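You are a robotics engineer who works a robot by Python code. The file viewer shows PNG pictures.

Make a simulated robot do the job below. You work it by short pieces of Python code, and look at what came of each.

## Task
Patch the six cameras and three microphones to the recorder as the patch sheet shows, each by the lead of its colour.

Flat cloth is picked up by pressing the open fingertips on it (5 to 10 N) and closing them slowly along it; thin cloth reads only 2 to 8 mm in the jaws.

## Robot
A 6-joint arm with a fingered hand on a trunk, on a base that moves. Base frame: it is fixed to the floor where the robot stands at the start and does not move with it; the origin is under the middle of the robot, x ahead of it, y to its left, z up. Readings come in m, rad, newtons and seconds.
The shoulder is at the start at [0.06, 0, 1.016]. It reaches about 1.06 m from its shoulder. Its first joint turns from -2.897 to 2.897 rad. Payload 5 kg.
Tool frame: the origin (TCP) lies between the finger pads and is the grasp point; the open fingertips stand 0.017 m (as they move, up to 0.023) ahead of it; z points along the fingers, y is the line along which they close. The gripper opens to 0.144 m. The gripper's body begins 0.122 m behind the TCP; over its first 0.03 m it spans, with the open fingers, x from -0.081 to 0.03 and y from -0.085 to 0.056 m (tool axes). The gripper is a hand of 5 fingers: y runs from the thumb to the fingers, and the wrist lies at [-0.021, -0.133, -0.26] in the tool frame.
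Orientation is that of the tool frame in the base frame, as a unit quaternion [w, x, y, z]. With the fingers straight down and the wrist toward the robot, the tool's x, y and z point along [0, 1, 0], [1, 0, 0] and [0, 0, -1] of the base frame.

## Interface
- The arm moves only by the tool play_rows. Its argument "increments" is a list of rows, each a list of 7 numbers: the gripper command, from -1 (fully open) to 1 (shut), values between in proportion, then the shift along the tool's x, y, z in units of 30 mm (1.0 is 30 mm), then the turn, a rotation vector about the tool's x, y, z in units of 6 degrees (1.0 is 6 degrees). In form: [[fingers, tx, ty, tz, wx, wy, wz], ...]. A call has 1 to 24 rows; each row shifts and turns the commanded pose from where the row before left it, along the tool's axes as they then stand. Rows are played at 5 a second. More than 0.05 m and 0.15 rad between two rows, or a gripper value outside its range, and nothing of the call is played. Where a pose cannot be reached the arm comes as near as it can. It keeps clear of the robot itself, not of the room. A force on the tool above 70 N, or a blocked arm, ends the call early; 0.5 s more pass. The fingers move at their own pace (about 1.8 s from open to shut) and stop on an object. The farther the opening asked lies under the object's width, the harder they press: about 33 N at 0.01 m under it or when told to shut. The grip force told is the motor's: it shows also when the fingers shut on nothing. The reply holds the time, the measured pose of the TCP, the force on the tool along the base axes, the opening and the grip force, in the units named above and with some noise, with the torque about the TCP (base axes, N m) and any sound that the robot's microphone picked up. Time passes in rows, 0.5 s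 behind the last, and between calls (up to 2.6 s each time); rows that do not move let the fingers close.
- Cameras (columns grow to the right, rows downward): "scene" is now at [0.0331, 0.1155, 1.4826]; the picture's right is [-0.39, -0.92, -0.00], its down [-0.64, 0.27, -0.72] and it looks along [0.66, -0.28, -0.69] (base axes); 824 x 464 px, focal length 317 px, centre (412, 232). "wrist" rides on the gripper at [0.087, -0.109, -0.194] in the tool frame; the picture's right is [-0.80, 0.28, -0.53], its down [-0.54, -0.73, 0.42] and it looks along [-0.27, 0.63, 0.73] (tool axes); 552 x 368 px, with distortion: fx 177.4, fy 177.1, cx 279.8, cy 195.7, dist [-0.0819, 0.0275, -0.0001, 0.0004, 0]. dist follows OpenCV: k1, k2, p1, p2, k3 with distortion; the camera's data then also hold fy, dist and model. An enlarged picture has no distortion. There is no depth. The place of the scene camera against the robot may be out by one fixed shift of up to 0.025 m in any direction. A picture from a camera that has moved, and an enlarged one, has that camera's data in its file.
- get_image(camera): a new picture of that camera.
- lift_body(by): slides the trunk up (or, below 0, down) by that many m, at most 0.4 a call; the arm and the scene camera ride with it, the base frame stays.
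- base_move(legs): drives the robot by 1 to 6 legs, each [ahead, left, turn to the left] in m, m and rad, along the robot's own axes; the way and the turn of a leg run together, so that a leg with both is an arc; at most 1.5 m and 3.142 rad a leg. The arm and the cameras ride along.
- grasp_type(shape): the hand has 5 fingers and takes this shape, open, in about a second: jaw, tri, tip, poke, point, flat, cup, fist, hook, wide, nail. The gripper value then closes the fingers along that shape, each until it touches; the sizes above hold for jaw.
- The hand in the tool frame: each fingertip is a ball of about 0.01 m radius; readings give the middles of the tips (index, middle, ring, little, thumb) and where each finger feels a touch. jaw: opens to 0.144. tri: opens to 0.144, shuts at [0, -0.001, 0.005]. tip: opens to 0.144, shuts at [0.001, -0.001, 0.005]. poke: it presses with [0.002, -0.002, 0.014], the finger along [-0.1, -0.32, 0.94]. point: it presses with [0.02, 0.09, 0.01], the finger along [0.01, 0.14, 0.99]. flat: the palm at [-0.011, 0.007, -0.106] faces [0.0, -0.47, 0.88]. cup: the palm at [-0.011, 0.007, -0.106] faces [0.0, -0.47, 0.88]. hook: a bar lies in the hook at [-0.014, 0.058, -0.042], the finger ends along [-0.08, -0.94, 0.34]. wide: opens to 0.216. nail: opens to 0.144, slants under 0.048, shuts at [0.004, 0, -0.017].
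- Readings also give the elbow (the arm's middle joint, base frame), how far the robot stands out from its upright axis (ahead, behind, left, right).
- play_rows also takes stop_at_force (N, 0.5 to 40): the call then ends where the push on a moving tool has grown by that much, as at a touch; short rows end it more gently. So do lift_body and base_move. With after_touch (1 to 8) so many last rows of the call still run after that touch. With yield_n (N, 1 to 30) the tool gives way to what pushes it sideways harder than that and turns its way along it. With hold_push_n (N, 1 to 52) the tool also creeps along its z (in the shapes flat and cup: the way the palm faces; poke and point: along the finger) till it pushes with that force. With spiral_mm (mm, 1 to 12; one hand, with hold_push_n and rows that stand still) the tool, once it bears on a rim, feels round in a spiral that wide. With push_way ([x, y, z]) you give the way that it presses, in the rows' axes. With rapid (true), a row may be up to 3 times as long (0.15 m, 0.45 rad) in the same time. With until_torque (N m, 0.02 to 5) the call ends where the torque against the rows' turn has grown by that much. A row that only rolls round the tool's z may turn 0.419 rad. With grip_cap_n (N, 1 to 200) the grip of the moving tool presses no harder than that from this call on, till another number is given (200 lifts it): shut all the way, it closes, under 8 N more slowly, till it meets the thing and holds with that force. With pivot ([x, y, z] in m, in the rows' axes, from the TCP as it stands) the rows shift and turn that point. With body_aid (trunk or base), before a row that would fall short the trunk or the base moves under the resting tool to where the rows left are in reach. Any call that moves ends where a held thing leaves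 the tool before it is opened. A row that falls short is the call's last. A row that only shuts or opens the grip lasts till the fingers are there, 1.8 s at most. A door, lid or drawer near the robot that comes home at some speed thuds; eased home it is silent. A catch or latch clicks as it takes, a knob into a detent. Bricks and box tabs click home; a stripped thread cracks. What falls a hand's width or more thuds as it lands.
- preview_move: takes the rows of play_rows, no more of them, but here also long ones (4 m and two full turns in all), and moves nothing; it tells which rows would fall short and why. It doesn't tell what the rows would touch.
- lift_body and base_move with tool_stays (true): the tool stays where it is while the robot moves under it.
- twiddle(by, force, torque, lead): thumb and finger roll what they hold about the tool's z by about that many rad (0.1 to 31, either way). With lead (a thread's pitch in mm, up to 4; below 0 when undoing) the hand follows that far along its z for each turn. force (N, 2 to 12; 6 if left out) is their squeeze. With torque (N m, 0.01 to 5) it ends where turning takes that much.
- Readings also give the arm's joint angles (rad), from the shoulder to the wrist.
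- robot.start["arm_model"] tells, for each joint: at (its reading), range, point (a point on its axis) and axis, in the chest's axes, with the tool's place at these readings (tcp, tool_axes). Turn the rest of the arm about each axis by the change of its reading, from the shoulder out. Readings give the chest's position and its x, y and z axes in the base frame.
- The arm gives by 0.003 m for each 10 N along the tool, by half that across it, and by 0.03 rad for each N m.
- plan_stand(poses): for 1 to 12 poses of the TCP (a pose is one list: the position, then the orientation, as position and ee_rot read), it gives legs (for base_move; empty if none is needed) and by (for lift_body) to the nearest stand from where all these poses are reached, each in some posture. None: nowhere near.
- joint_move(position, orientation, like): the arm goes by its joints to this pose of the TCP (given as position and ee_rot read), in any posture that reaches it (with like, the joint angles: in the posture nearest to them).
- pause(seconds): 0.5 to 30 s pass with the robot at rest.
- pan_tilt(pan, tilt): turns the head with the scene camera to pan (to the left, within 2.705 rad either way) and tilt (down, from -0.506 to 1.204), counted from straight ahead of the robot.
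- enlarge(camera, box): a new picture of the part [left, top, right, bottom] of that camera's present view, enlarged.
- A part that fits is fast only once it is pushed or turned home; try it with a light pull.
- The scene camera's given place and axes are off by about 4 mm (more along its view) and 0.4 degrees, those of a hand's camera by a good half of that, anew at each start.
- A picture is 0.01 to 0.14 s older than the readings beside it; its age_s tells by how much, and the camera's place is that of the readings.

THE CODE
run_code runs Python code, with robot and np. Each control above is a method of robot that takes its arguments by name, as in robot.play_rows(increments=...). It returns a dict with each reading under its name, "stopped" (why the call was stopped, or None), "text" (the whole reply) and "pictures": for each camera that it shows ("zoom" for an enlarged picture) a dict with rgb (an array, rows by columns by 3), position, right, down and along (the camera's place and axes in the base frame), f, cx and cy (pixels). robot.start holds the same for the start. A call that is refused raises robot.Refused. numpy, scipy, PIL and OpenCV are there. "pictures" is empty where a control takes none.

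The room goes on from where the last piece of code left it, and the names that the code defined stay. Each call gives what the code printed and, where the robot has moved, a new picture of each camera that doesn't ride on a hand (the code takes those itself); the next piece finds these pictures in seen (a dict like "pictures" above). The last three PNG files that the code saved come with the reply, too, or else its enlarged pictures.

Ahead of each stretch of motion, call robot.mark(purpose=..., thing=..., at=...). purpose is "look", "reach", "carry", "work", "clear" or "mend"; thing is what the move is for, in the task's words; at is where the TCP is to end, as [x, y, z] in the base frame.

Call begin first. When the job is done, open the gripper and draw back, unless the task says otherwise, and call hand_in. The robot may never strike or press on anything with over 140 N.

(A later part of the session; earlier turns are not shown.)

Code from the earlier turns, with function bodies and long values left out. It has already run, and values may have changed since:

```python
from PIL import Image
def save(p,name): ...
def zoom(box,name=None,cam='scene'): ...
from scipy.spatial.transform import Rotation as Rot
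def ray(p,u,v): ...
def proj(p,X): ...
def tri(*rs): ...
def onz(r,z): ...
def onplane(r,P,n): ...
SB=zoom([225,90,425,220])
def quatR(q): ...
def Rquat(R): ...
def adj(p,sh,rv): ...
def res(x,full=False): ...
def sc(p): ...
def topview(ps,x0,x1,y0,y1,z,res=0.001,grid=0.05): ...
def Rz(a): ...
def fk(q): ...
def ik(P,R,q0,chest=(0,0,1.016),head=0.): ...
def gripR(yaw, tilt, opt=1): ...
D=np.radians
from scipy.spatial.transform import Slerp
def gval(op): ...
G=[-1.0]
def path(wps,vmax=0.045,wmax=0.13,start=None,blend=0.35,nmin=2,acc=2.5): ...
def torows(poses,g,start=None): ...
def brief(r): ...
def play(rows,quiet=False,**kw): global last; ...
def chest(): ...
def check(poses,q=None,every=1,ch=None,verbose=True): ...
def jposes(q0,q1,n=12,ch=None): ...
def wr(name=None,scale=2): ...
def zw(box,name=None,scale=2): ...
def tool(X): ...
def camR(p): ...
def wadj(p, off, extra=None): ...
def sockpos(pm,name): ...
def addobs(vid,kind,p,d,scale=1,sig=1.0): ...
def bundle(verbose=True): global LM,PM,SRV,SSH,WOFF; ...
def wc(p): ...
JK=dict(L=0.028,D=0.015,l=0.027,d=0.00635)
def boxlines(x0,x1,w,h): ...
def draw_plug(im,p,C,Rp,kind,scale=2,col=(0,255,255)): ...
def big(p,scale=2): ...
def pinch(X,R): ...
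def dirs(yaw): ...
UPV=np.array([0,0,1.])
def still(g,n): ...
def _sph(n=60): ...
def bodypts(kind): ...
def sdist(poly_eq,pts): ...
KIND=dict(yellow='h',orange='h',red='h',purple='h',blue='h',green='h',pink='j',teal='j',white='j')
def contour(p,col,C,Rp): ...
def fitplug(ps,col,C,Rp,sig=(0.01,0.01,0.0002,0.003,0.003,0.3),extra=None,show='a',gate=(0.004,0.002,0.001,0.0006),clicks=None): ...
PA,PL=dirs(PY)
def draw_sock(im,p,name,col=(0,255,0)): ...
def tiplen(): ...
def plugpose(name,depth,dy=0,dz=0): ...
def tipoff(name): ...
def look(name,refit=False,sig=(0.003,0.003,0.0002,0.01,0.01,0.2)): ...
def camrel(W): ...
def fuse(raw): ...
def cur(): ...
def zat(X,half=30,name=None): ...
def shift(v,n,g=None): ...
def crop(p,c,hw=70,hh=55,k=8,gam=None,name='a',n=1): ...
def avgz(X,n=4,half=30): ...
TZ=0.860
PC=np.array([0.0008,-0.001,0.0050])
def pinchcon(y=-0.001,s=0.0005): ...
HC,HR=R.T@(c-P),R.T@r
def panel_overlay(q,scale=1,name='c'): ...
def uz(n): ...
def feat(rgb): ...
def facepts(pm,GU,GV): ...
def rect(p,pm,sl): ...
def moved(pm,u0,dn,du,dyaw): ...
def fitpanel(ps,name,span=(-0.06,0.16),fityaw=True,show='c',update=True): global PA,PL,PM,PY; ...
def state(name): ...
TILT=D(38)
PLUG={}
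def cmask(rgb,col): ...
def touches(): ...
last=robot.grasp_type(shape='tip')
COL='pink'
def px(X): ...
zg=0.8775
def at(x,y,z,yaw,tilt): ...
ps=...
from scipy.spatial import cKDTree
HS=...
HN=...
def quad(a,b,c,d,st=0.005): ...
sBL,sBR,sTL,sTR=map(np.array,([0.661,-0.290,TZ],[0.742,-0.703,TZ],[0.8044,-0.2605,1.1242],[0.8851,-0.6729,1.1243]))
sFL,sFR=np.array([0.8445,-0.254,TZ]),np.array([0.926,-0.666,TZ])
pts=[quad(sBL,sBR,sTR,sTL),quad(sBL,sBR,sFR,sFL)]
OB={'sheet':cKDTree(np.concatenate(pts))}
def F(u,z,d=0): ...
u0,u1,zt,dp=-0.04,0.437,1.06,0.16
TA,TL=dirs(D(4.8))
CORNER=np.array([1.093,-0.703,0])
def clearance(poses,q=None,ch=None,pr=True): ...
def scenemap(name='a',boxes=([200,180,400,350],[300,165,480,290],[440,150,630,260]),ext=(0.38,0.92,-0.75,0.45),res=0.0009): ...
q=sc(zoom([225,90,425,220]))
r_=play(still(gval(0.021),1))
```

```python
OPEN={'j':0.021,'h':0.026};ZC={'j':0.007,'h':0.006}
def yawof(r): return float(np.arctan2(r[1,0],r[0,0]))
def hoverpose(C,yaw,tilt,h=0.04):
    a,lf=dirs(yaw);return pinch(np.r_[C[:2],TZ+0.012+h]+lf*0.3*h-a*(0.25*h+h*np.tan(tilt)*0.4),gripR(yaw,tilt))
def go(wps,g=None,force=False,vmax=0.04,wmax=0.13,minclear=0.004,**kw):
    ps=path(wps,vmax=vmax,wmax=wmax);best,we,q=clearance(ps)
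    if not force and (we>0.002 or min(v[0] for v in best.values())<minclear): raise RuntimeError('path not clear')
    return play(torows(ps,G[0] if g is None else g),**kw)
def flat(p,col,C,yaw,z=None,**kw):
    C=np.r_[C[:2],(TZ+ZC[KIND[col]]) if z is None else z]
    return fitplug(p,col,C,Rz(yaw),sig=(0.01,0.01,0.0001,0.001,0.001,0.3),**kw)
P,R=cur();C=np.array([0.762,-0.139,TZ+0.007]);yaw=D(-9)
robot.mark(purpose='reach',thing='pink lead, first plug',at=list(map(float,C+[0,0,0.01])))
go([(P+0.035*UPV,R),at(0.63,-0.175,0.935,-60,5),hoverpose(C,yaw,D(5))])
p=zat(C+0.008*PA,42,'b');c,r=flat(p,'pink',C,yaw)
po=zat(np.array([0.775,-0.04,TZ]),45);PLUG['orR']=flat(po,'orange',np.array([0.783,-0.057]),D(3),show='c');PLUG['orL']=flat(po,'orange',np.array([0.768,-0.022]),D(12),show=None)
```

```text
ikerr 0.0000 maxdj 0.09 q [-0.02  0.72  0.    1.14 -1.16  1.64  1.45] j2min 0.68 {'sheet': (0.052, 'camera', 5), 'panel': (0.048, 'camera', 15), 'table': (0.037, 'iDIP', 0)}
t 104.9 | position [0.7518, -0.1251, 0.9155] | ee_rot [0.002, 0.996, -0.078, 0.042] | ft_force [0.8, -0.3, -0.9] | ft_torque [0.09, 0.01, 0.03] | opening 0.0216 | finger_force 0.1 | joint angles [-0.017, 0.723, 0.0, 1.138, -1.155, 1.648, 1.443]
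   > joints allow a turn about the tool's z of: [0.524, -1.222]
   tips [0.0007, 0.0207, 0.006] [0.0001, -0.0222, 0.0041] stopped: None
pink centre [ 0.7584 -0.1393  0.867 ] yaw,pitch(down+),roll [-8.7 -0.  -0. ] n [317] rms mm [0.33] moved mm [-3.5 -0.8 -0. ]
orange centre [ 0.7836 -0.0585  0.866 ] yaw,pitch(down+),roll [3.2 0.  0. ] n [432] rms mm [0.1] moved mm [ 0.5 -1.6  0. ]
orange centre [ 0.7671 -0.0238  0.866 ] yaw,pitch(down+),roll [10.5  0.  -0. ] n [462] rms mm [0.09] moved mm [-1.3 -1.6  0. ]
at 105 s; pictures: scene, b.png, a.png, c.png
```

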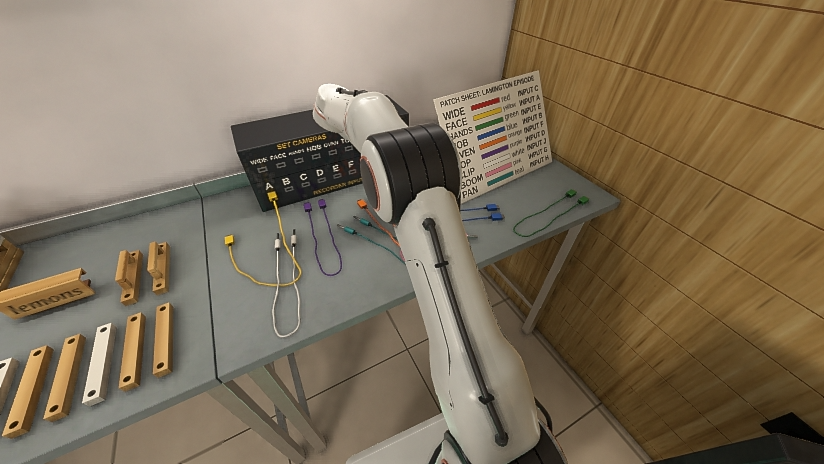

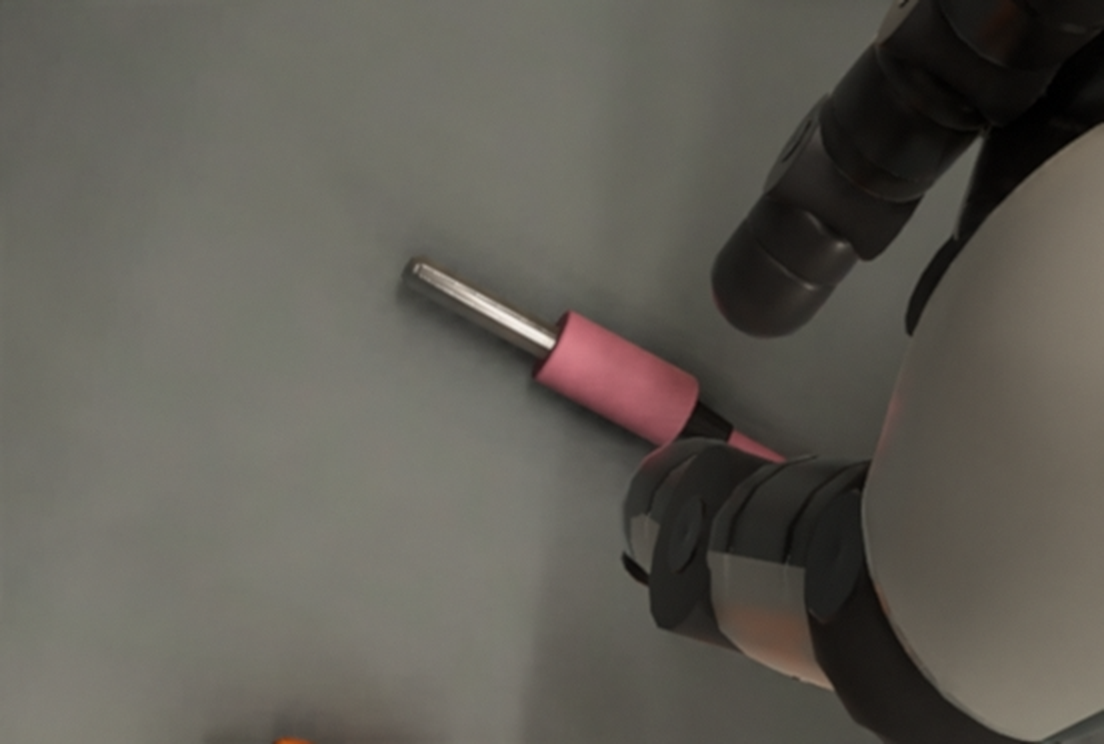

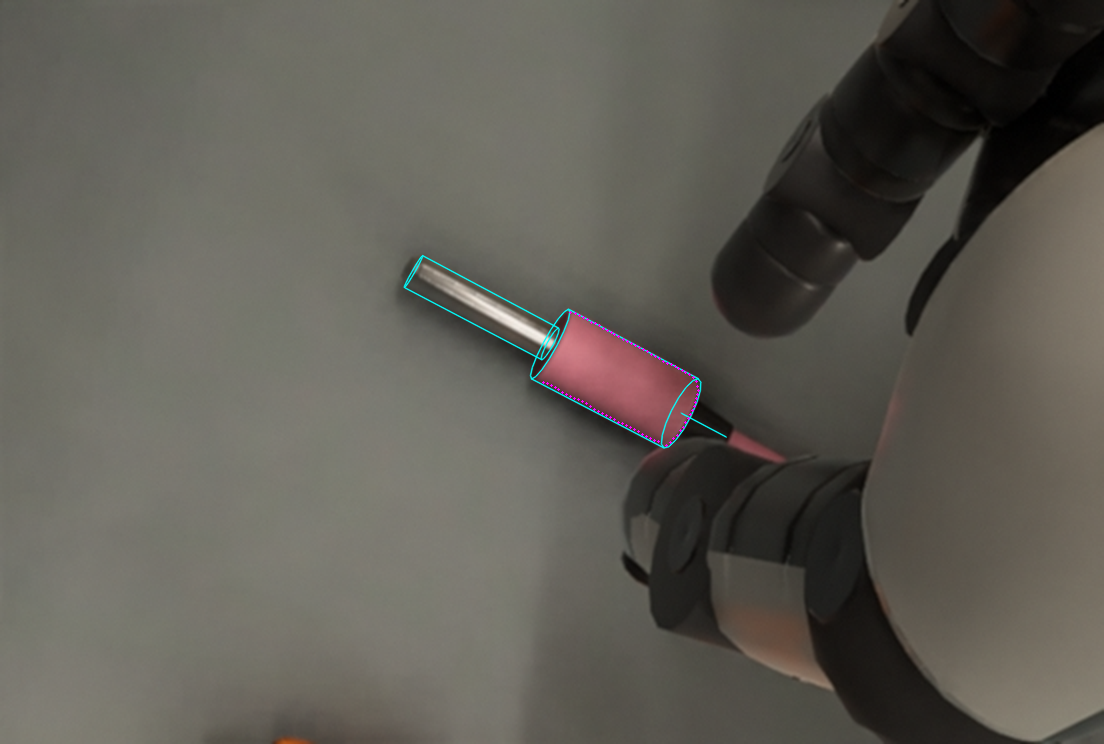

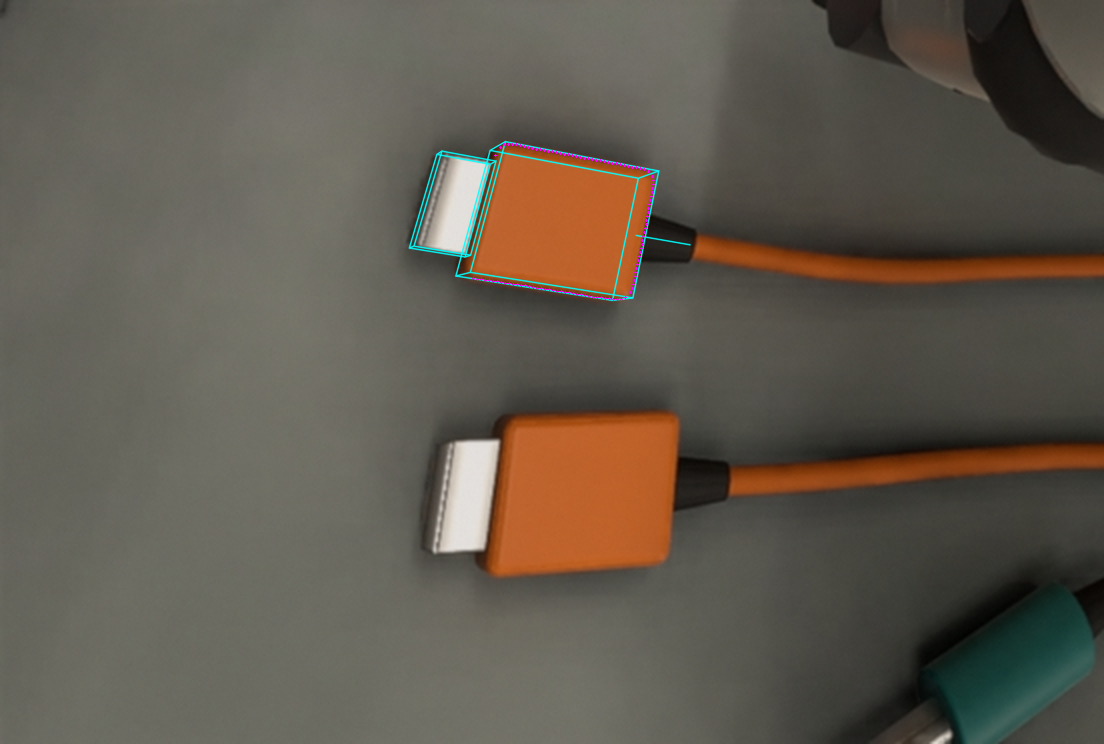

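```python
JK['l']=0.029
def line(P0,R0,P1,R1,n):
    sl=Slerp([0,1],Rot.from_matrix([R0,R1]));return [(P0+(P1-P0)*u,sl(u).as_matrix()) for u in np.linspace(0,1,n+1)[1:]]
def pick(col,c,r,tilt,back=0.002,side=0.0,cap=5,behind=0.0,push=4,roll=0.):
    global COL,HC,HR,GRASP
    COL=col;yaw=yawof(r);a,lf=dirs(yaw);Rg=Rot.from_rotvec(a*roll).as_matrix()@gripR(yaw,tilt)
    ht=0.0122+0.0018*min(1,tilt/D(30))
    Xg=np.r_[c[:2],TZ+ht]-back*a+side*lf
    robot.mark(purpose='reach',thing=col+' plug on the table',at=list(map(float,pinch(Xg,Rg)[0])))
    w=[pinch(Xg+0.016*UPV-behind*a,Rg),pinch(Xg+0.004*UPV-behind*a*0.8,Rg)]+([pinch(Xg+0.003*UPV,Rg)] if behind else [])
    ps=path(w,vmax=0.014,acc=1.5);clearance(ps)
    play(torows(ps,gval(OPEN[KIND[col]])),quiet=True)
    P,R=cur();err=Xg-(P+R@PC);err[2]=0
    if np.linalg.norm(err)<0.0012: err*=0
    r_=play(shift(err-UPV*0.002,1)+shift(-UPV*0.008,4),stop_at_force=3,quiet=True);touches()
    if not r_['stopped']: print('no table touch')
    P,R=cur();hz=(P+R@PC)[2]-TZ;print('   pinch height %.4f'%hz,'xy error',((P+R@PC-Xg)[:2]*1000).round(1))
    if hz>ht+0.0028: raise RuntimeError('stopped too high')
    way=[float(x) for x in R.T@(-UPV)]
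    play(still(1,2),grip_cap_n=cap,hold_push_n=push,push_way=way);touches()
    p=zat(c+a*0.008,32);P,R=cur()
    cc=np.r_[(P+R@PC)[:2],0]+back*a
    c2,r2=flat(p,col,cc,yaw,gate=(0.003,0.0015,0.0008,0.0005))
    HC,HR=R.T@(c2-P),R.T@r2;GRASP=p;print('   in hand',HC)
pick('pink',c,r,D(5))
```

```text
ikerr 0.0000 maxdj 0.03 q [ 0.    0.76  0.    1.17 -1.14  1.56  1.5 ] j2min 0.73 {'panel': (0.017, 'camera', 3), 'table': (0.025, 'iDIP', 3)}
   tips [[0.753, -0.1605, 0.8718], [0.7589, -0.119, 0.8738]] touch [(0, [0.7582, -0.1645, 0.8607])]
   pinch height 0.0130 xy error [-0.1 -1.1]
t 109.4 | position [0.7547, -0.1416, 0.8782] | ee_rot [0.005, 0.996, -0.078, 0.045] | ft_force [0.1, -0.7, 4.3] | ft_torque [0.0, 0.01, 0.01] | opening 0.0049 | finger_force 4.8 | joint angles [0.003, 0.763, 0.0, 1.169, -1.136, 1.553, 1.515]
   > mean force: [0.3, -0.53, 3.88]
   > touch: [[0.0017, 0.008, 0.0113], -, -, -, [0.0003, -0.0053, 0.0075]]
   > joints allow a turn about the tool's z of: [0.524, -1.222]
   tips [0.0011, 0.0129, 0.0059] [0.0001, -0.0156, 0.0042] stopped: None
   tips [[0.7543, -0.1546, 0.8725], [0.7576, -0.1263, 0.874]] touch [(0, [0.7561, -0.15, 0.8671]), (4, [0.7565, -0.1365, 0.8707])]
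pink centre [ 0.7553 -0.1384  0.867 ] yaw,pitch(down+),roll [-13.5   0.    0. ] n [215] rms mm [0.18] moved mm [-3.1  1.1  0. ]
   in hand [-0.0008 -0.0021  0.0107]
at 109 s; pictures: scene, a.png
```

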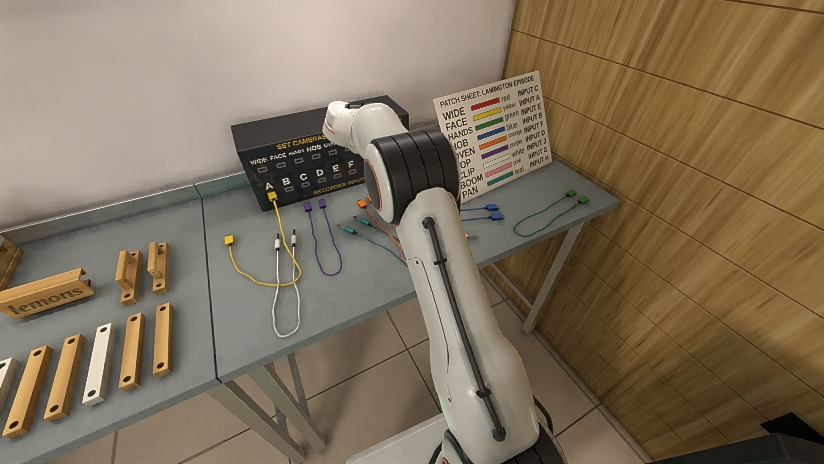

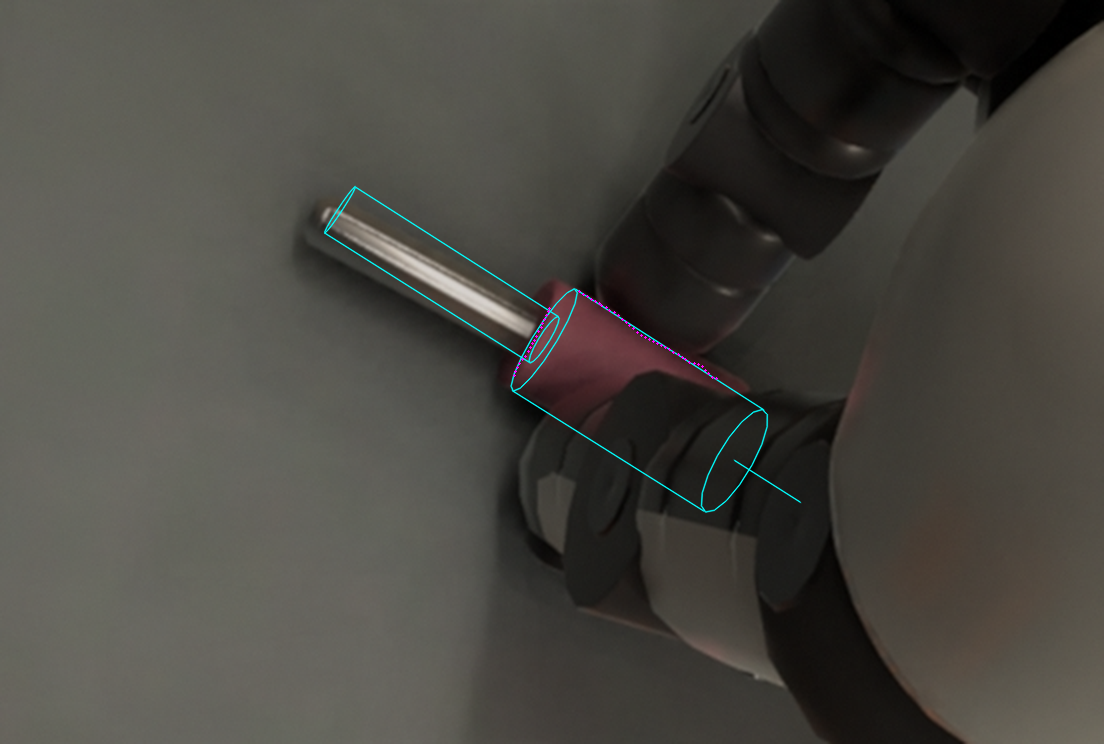

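```python
P,R=cur();HC=R.T@(c-P);HC[1]=-0.001;HR=R.T@Rz(yawof(R[:,[0,1,2]]));print(HC)
def holdpose(C,yaw,pitch=0.):
    Rt=Rz(yaw)@Rot.from_rotvec([0,pitch,0]).as_matrix()@HR.T;return (np.array(C)-Rt@HC,Rt)
pc,pr=PLUG['orR'];py=yawof(pr);pa,pl=dirs(py)
Cp=np.r_[pc[:2],TZ+0.012+0.007]-0.001*pa
robot.mark(purpose='carry',thing='pink plug, rested on the orange plug for a deeper grip',at=list(map(float,holdpose(Cp,py)[0])))
r_=go([(P+0.028*UPV,R),holdpose(Cp+0.018*UPV,py),holdpose(Cp+0.005*UPV,py)],vmax=0.02);touches()
p=zat(Cp,35,'a')
```

```text
[ 0.0024 -0.001   0.011 ]
ikerr 0.0000 maxdj 0.03 q [-0.1   0.75  0.    1.16 -1.13  1.5   1.44] j2min 0.73 {'panel': (0.02, 'camera', 0), 'table': (0.029, 'iDIP', 0)}
t 111.6 | position [0.7793, -0.06, 0.893] | ee_rot [0.001, 0.999, 0.028, 0.045] | ft_force [0.2, -0.3, 0.6] | ft_torque [-0.01, 0.02, -0.02] | opening 0.0047 | finger_force 5.0 | joint angles [-0.106, 0.749, 0.0, 1.157, -1.127, 1.504, 1.438]
   > touch: [[0.0011, 0.0043, 0.0083], -, -, -, [-0.0001, -0.0057, 0.0062]]
   > joints allow a turn about the tool's z of: [0.524, -1.222]
   tips [0.0011, 0.0129, 0.0059] [0.0001, -0.0156, 0.0042] stopped: None
   tips [[0.7816, -0.0728, 0.8873], [0.7789, -0.0444, 0.8888]] touch [(0, [0.7814, -0.0642, 0.8849]), (4, [0.7794, -0.0543, 0.8868])]
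at 112 s; pictures: scene, a.png
```

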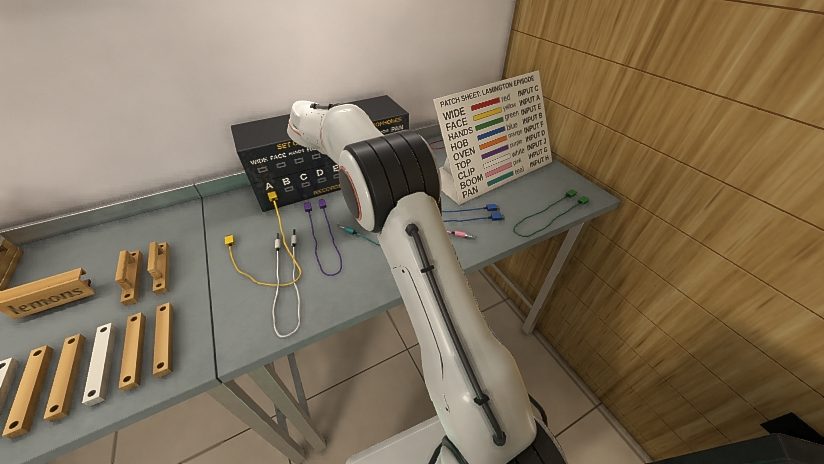

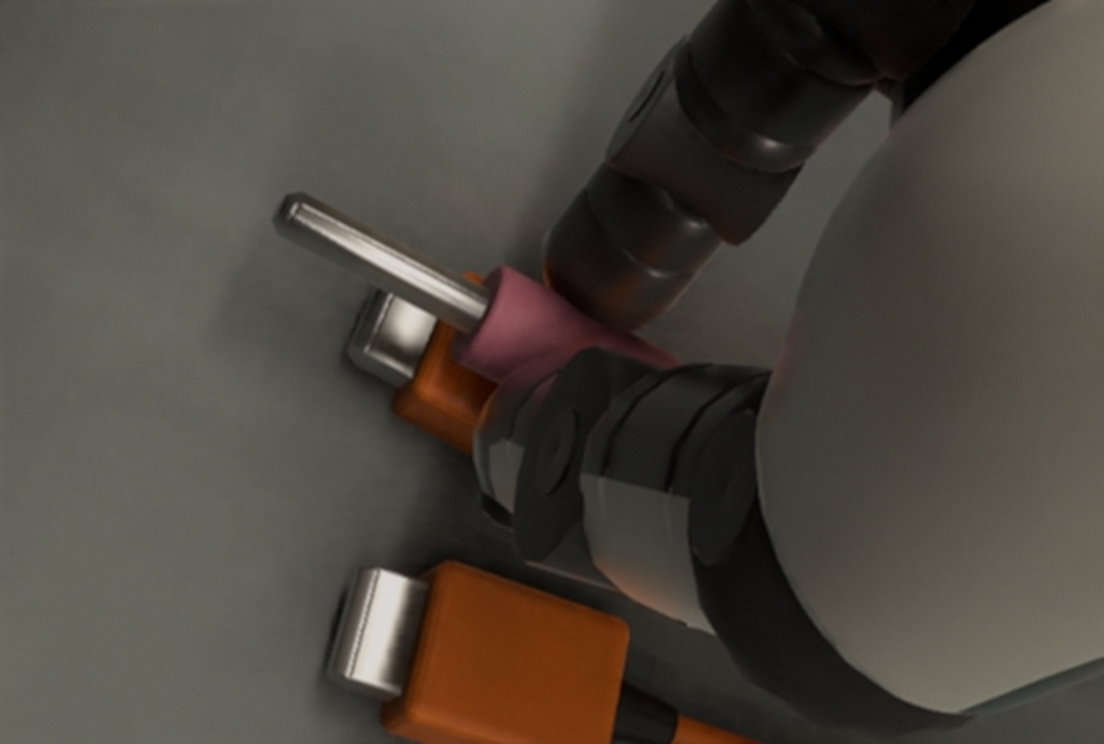

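```python
r_=play(shift(-UPV*0.008,5),stop_at_force=1.5);touches()
r_=play(still(gval(0.019),1),quiet=True)
Rg=gripR(py,TILT);Xg=Cp+0.0018*UPV-0.003*pa
robot.mark(purpose='reach',thing='pink plug, deeper grip',at=list(map(float,pinch(Xg,Rg)[0])))
P,R=cur();X0=P+R@PC
ps=[pinch(X0+(Xg-X0)*u**2,gripR(py,D(5)+(TILT-D(5))*u)) for u in (0.1,0.3,0.52,0.74,0.92,1)]
r_=play(torows(ps,G[0]));touches()
p=zat(Cp+0.008*pa,32,'b');c,r=fitplug(p,'pink',Cp,Rz(py),sig=(0.01,0.01,0.0001,0.001,0.001,0.3))
```

```text
t 112.9 | position [0.7791, -0.0583, 0.8899] | ee_rot [0.0, 0.999, 0.028, 0.045] | ft_force [0.3, 0.0, 0.8] | ft_torque [0.0, 0.01, -0.03] | opening 0.0047 | finger_force 4.7 | joint angles [-0.108, 0.75, 0.0, 1.159, -1.126, 1.501, 1.443]
   > touch: [[0.0003, 0.005, 0.008], -, -, -, [-0.0006, -0.0062, 0.0071]]
   > joints allow a turn about the tool's z of: [0.524, -1.222]
   > stopped in row 4: the force on the tool changed by as much as was asked; the commanded pose now lies on the row's line, as far along as the tool got
   tips [0.0011, 0.0129, 0.0059] [0.0001, -0.0156, 0.0042] stopped: stopped in row 4: the force on the tool changed by as much as was asked; the commanded pose now lies on the row's line, as far along as the tool got
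   tips [[0.7814, -0.0711, 0.8842], [0.7787, -0.0427, 0.8857]] touch [(0, [0.7804, -0.0633, 0.882]), (4, [0.7788, -0.0521, 0.8828])]
t 116.0 | position [0.7756, -0.0611, 0.8853] | ee_rot [-0.011, 0.945, 0.027, 0.325] | ft_force [0.4, 0.1, 0.3] | ft_torque [0.02, 0.03, 0.0] | opening 0.0166 | finger_force 0.1 | joint angles [-0.115, 0.473, 0.0, 1.801, -1.501, 0.831, 2.613]
   > joints allow a turn about the tool's z of: [2.618, -0.873]
   tips [0.0015, 0.0186, 0.0059] [-0.0002, -0.0214, 0.0029] stopped: None
   tips [[0.7815, -0.0794, 0.8815], [0.776, -0.0396, 0.883]] touch []
pink centre [ 0.7814 -0.0571  0.879 ] yaw,pitch(down+),roll [11.3 -0.  -0. ] n [354] rms mm [0.11] moved mm [-1.1  1.5 -0. ]
at 116 s; pictures: scene, b.png, a.png
```

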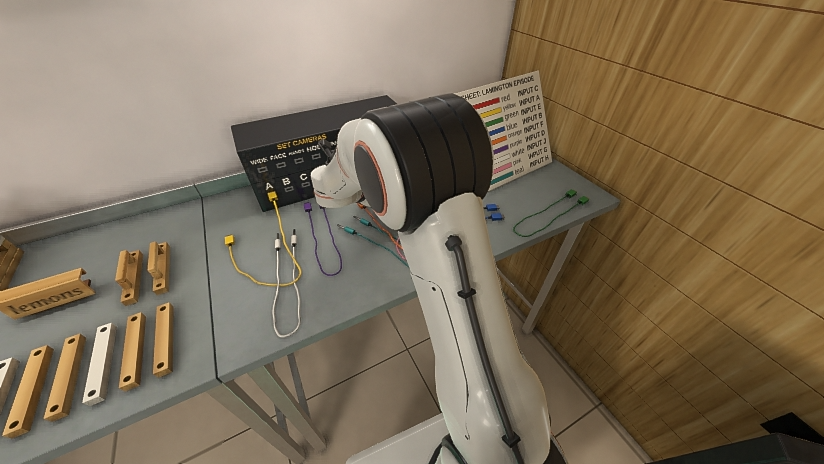

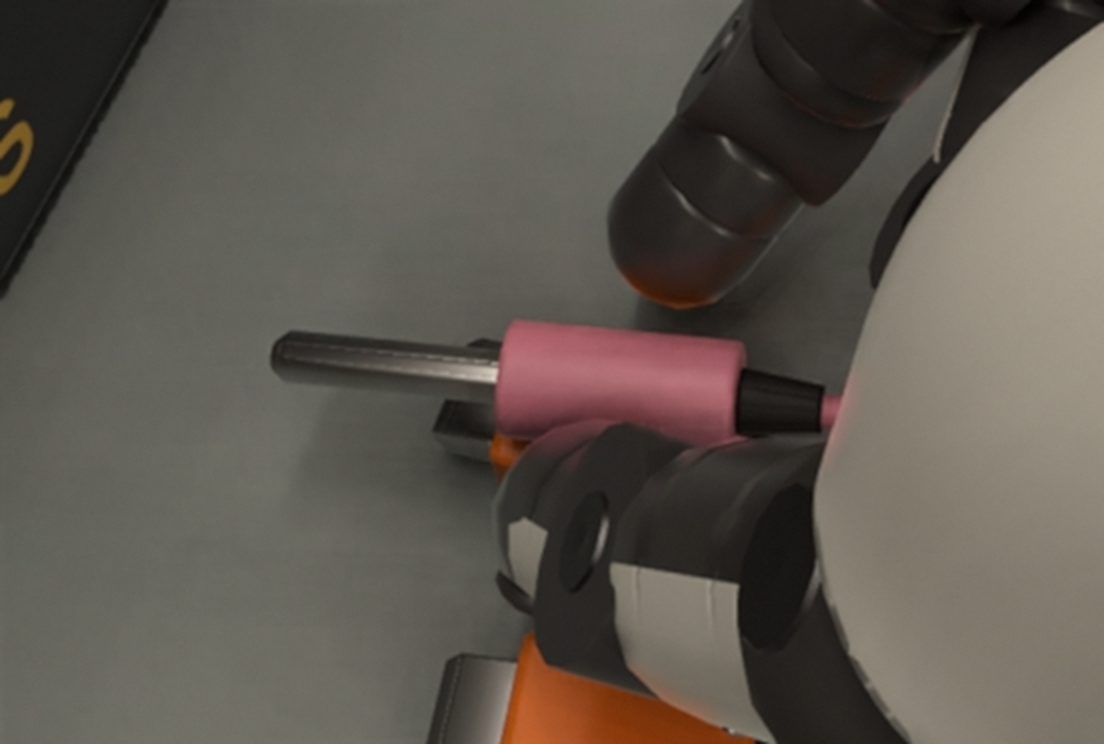

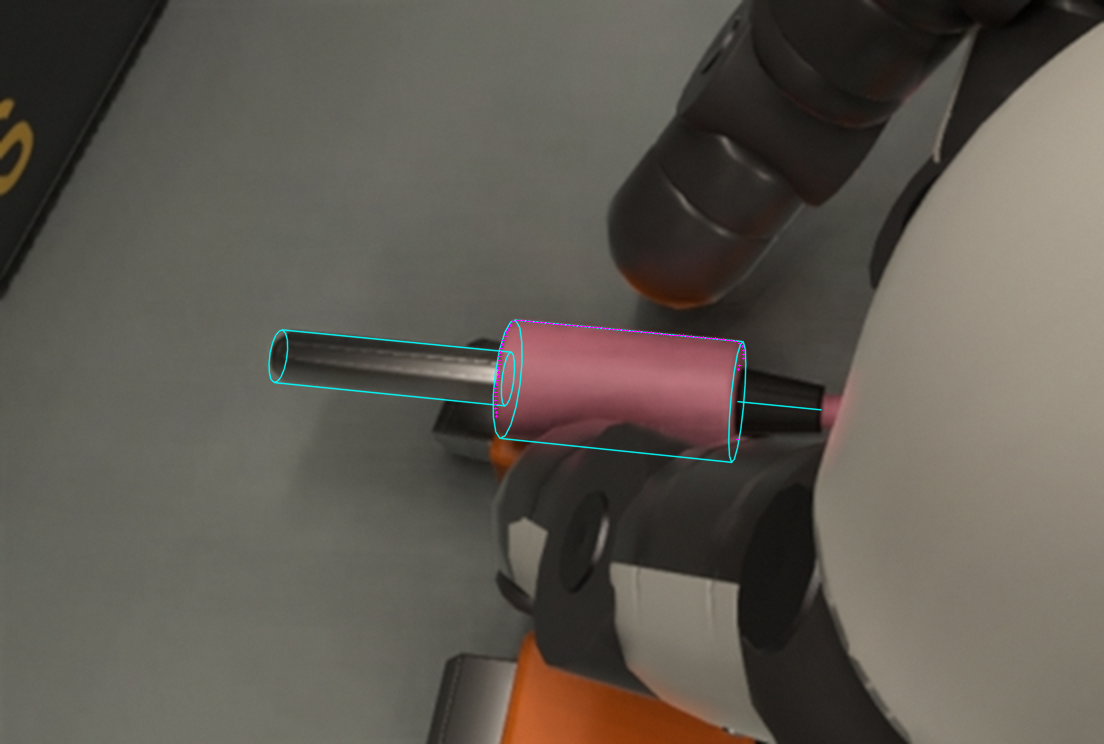

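```python
P,R=cur();X0=P+R@PC;Xg=c-0.003*r[:,0]+0.001*UPV;print((Xg-X0)*1000)
r_=play(shift(Xg-X0,1)+still(1,2),grip_cap_n=15);touches()
p=zat(Cp+0.008*pa,32,'b');c,r=fitplug(p,'pink',c,Rz(py),sig=(0.01,0.01,0.0001,0.001,0.001,0.3))
P,R=cur();print(R.T@(c-P),r.T@(P+R@PC-c))
```

```text
[-0.5308  1.7527 -1.9039]
t 117.5 | position [0.7754, -0.0592, 0.8832] | ee_rot [-0.011, 0.945, 0.025, 0.325] | ft_force [-0.3, 0.6, 1.6] | ft_torque [0.02, -0.02, -0.01] | opening 0.0047 | finger_force 8.3 | joint angles [-0.119, 0.475, 0.0, 1.803, -1.501, 0.836, 2.616]
   > mean force: [-0.28, -0.07, 1.67]
   > touch: [[-0.0004, 0.0058, 0.0062], -, -, -, [-0.0006, -0.0089, 0.0073]]
   > joints allow a turn about the tool's z of: [2.618, -0.873]
   tips [-0.0001, 0.0136, 0.0063] [0.0001, -0.0165, 0.0052] stopped: None
   tips [[0.7799, -0.0726, 0.8781], [0.7778, -0.0425, 0.8792]] touch [(0, [0.7792, -0.0648, 0.878]), (4, [0.7789, -0.0501, 0.8771])]
pink centre [ 0.7824 -0.0566  0.879 ] yaw,pitch(down+),roll [ 9.9 -0.  -0. ] n [349] rms mm [0.15] moved mm [ 1.   0.5 -0. ]
[ 0.0035 -0.0016  0.0077] [-0.0039 -0.0002  0.0005]
at 118 s; pictures: scene, b.png, a.png
```

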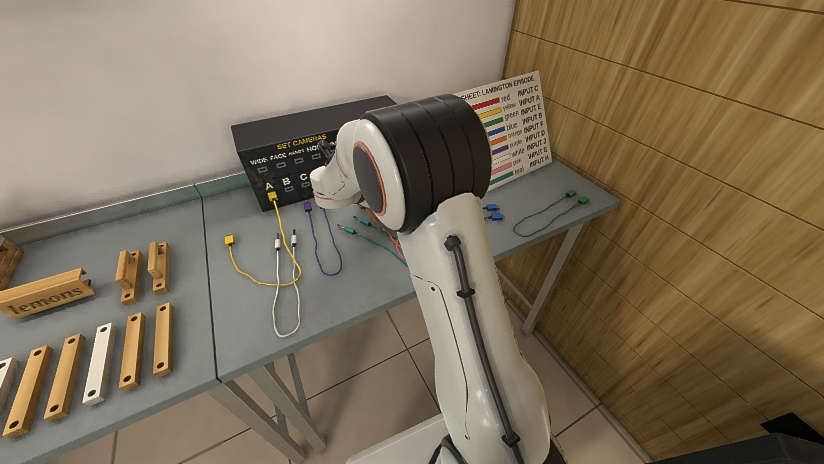

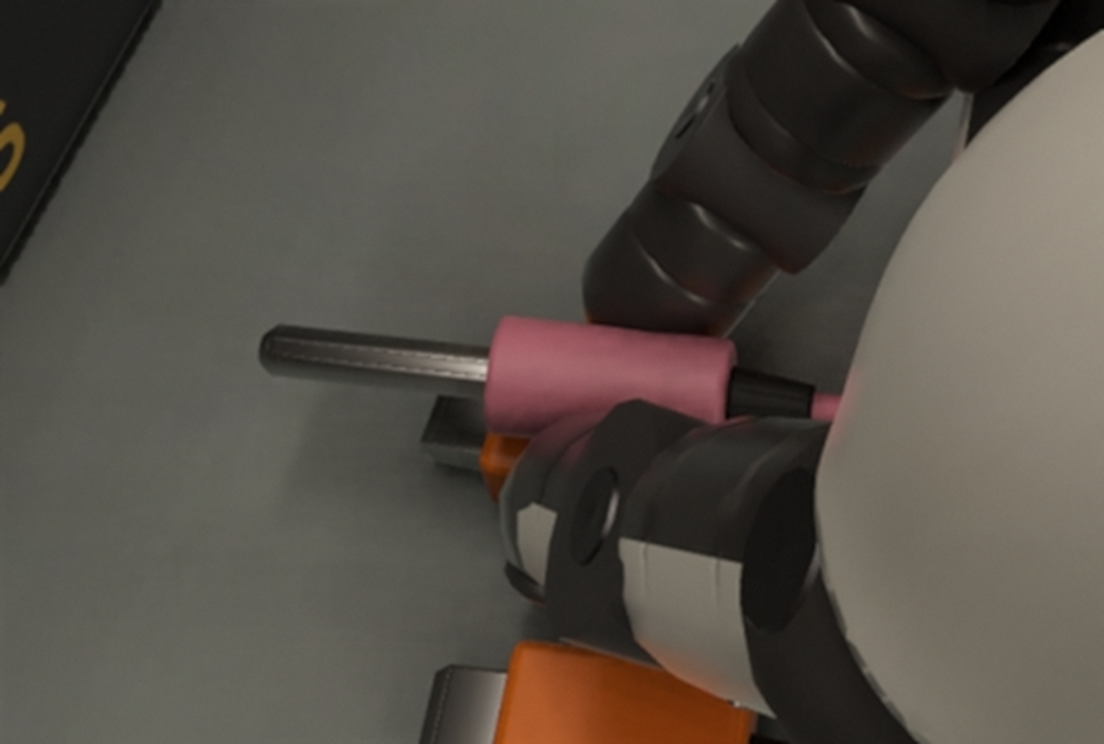

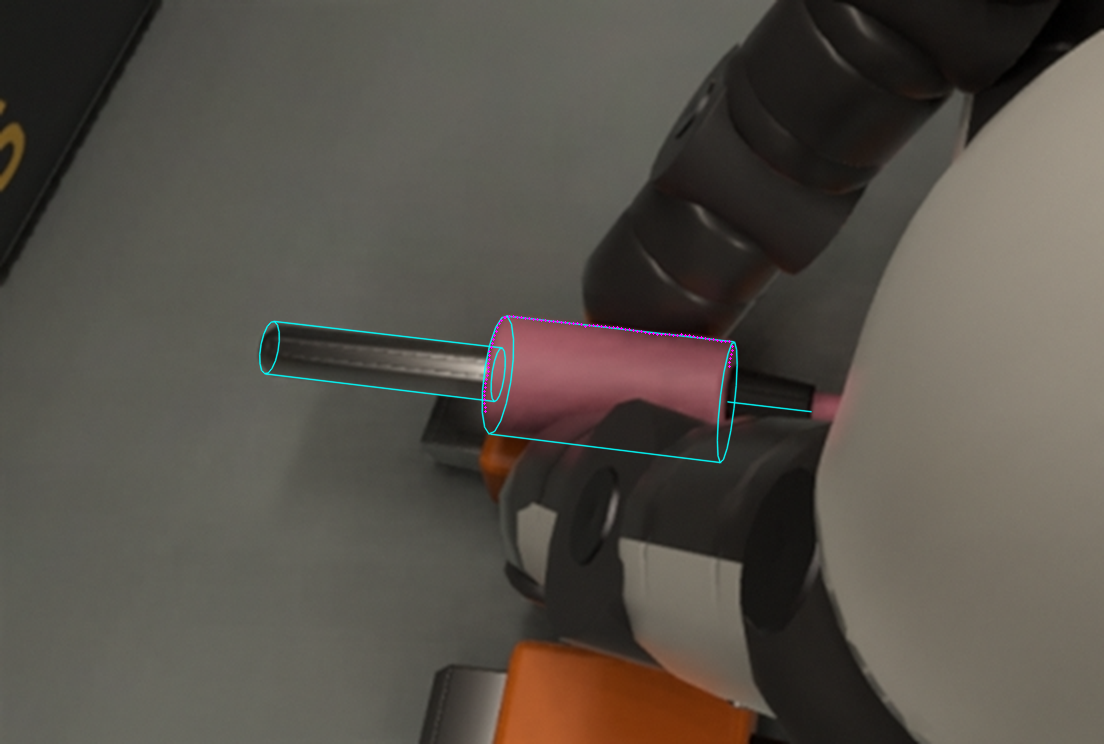

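```python
c,r=fitplug(p,'pink',c,r,sig=(0.01,0.01,0.0001,0.001,0.001,0.3),clicks=[(0,[0.043,0,0],(268,351))]*6,show=None)
P,R=cur();HC,HR=R.T@(c-P),R.T@r;GRASP=p
def inhand_diff(p,ref):
    # shift of the plug between two pictures, in the hand camera's own angles
    pass
robot.mark(purpose='carry',thing='pink plug to input G',at=list(map(float,plugpose('G',0.029)[0])))
r_=go([(P+0.025*UPV,R),plugpose('G',-0.03),plugpose('G',-0.012)],vmax=0.02)
def standoff(name,half=62):
    pz=zat(sockpos(PM,name)+0.04*UPV-0.025*PL,half);fitpanel(pz,name,span=(-0.07,0.14),show='c')
    return look(name)
p,c,r=standoff('G')
```

```text
pink centre [ 0.7824 -0.0566  0.879 ] yaw,pitch(down+),roll [10.5 -0.  -0. ] n [348] rms mm [0.15] moved mm [0. 0. 0.]
ikerr 0.0000 maxdj 0.06 q [-0.08  0.55  0.    1.58 -1.37  0.95  2.41] j2min 0.44 {'panel': (0.046, 'ttip', 5), 'table': (0.032, 'iDIP', 0)}
t 119.2 | position [0.8149, -0.0942, 0.9191] | ee_rot [0.007, 0.945, -0.022, 0.325] | ft_force [0.7, 0.3, 0.5] | ft_torque [0.04, -0.02, 0.05] | opening 0.0047 | finger_force 7.1 | joint angles [-0.08, 0.546, 0.0, 1.585, -1.377, 0.958, 2.412]
   > touch: [[0.0008, 0.0059, 0.0046], -, -, -, [-0.0006, -0.008, 0.0064]]
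   > joints allow a turn about the tool's z of: [2.269, -1.047]
   tips [-0.0001, 0.0136, 0.0063] [0.0001, -0.0165, 0.0052] stopped: None
panel fit at G back -0.5 left -0.6 mm, yaw 4.79 deg, corr 0.93
tip-socket mm [-11.8715  -0.1682  -0.3903]
at 119 s; pictures: scene, c.png, b.png, a.png
```

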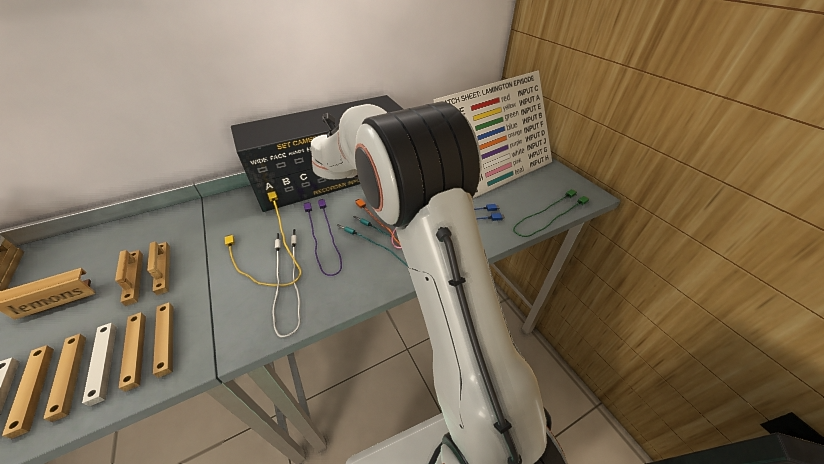

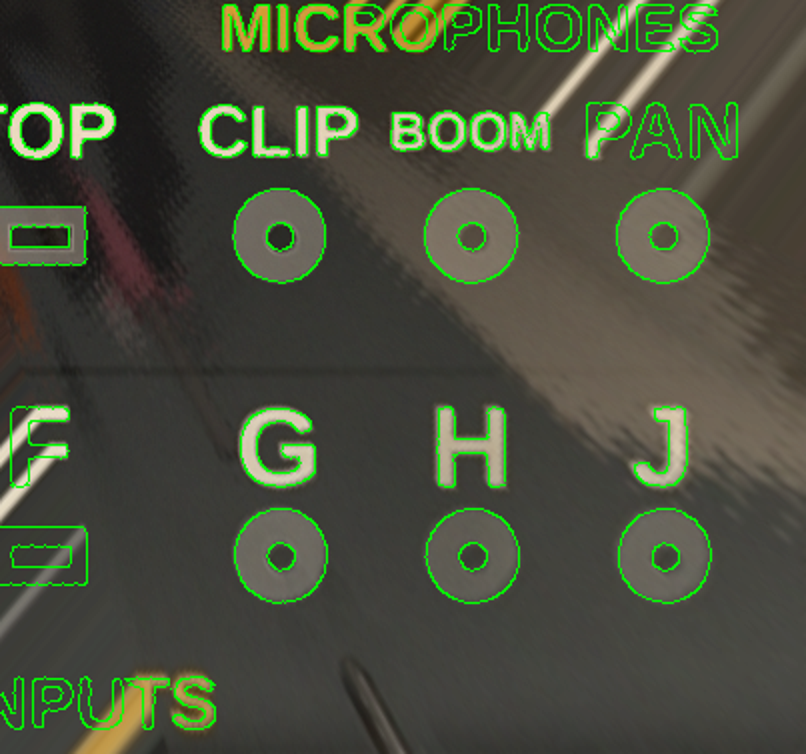

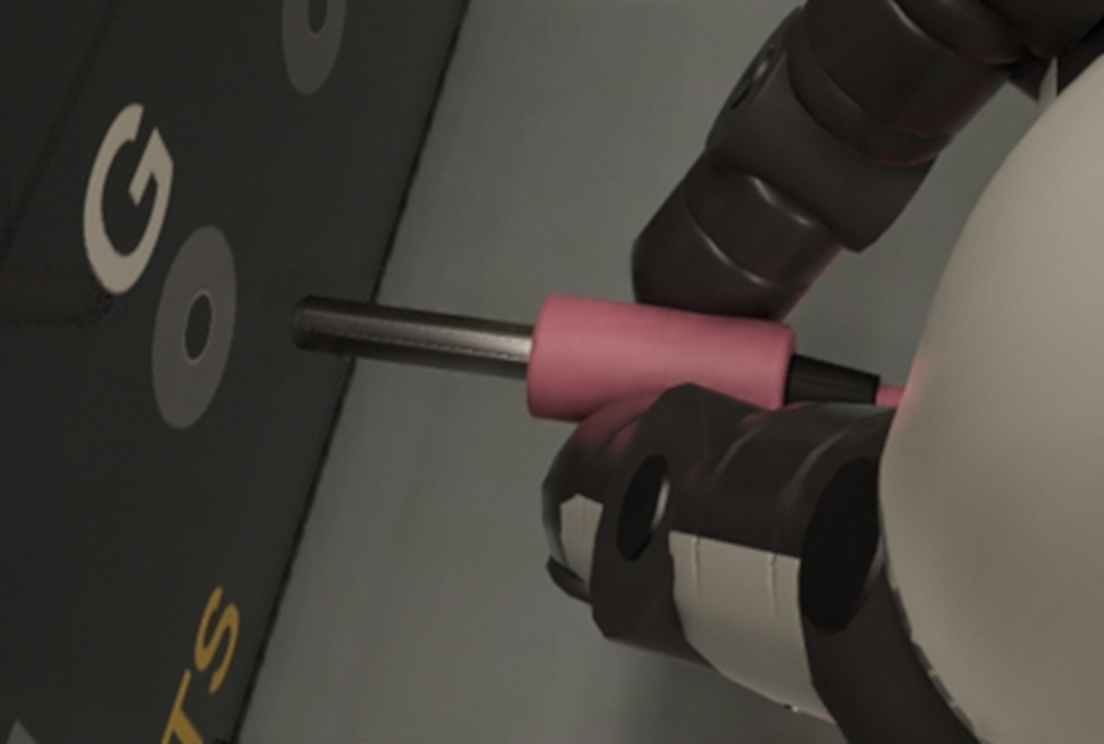

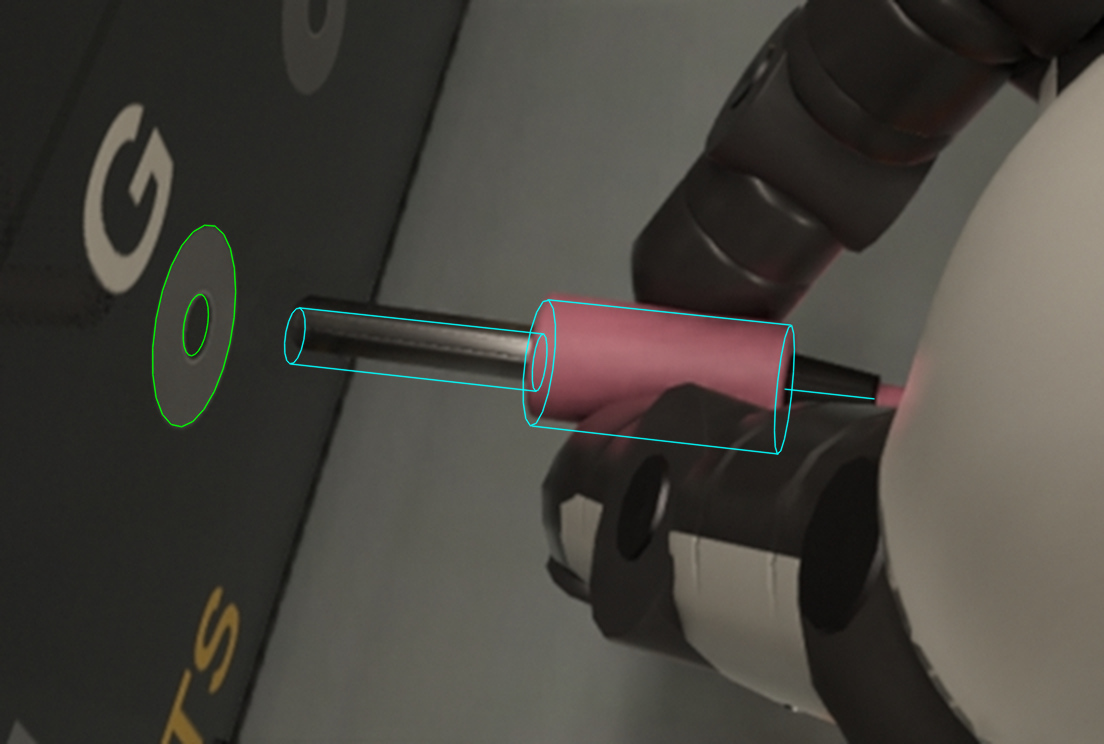

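```python
def refit(p,tipuv=None,sig=(0.002,0.0005,0.0005,0.003,0.03,0.015),show='a',clicks=None):
    global HC,HR
    P,R=cur();cl=list(clicks or [])
    if tipuv is not None: cl+=[(0,[tiplen()-0.0005,0,0],tipuv)]*6
    c,r=fitplug(p,COL,P+R@HC,R@HR,sig=sig,clicks=cl or None,gate=(0.002,0.001,0.0006),show=show)
    HC,HR=R.T@(c-P),R.T@r;return c,r
c,r=refit(p,(302,323));print(tipoff('G'))
def align(name,depth,dy=0,dz=0,vmax=0.006):
    ps=path([plugpose(name,depth,dy,dz)],vmax=vmax,wmax=0.05);play(torows(ps,1)+still(1,1),quiet=True);print('tip',tipoff(name).round(1))
robot.mark(purpose='work',thing='push pink plug into input G',at=list(map(float,plugpose('G',0.029)[0])))
align('G',-0.003)
p,c,r=look('G')
```

```text
pink centre [ 0.8223 -0.0931  0.9153] yaw,pitch(down+),roll [ 3.5 -1.2 -0.2] n [376] rms mm [0.16] moved mm [-0.1 -0.4 -0. ]
[-12.0033  -1.4605   0.4832]
tip [-0.7 -0.1  1.2]
tip-socket mm [-0.7096 -0.1275  1.2334]
at 120 s; pictures: scene, b.png, a.png
```

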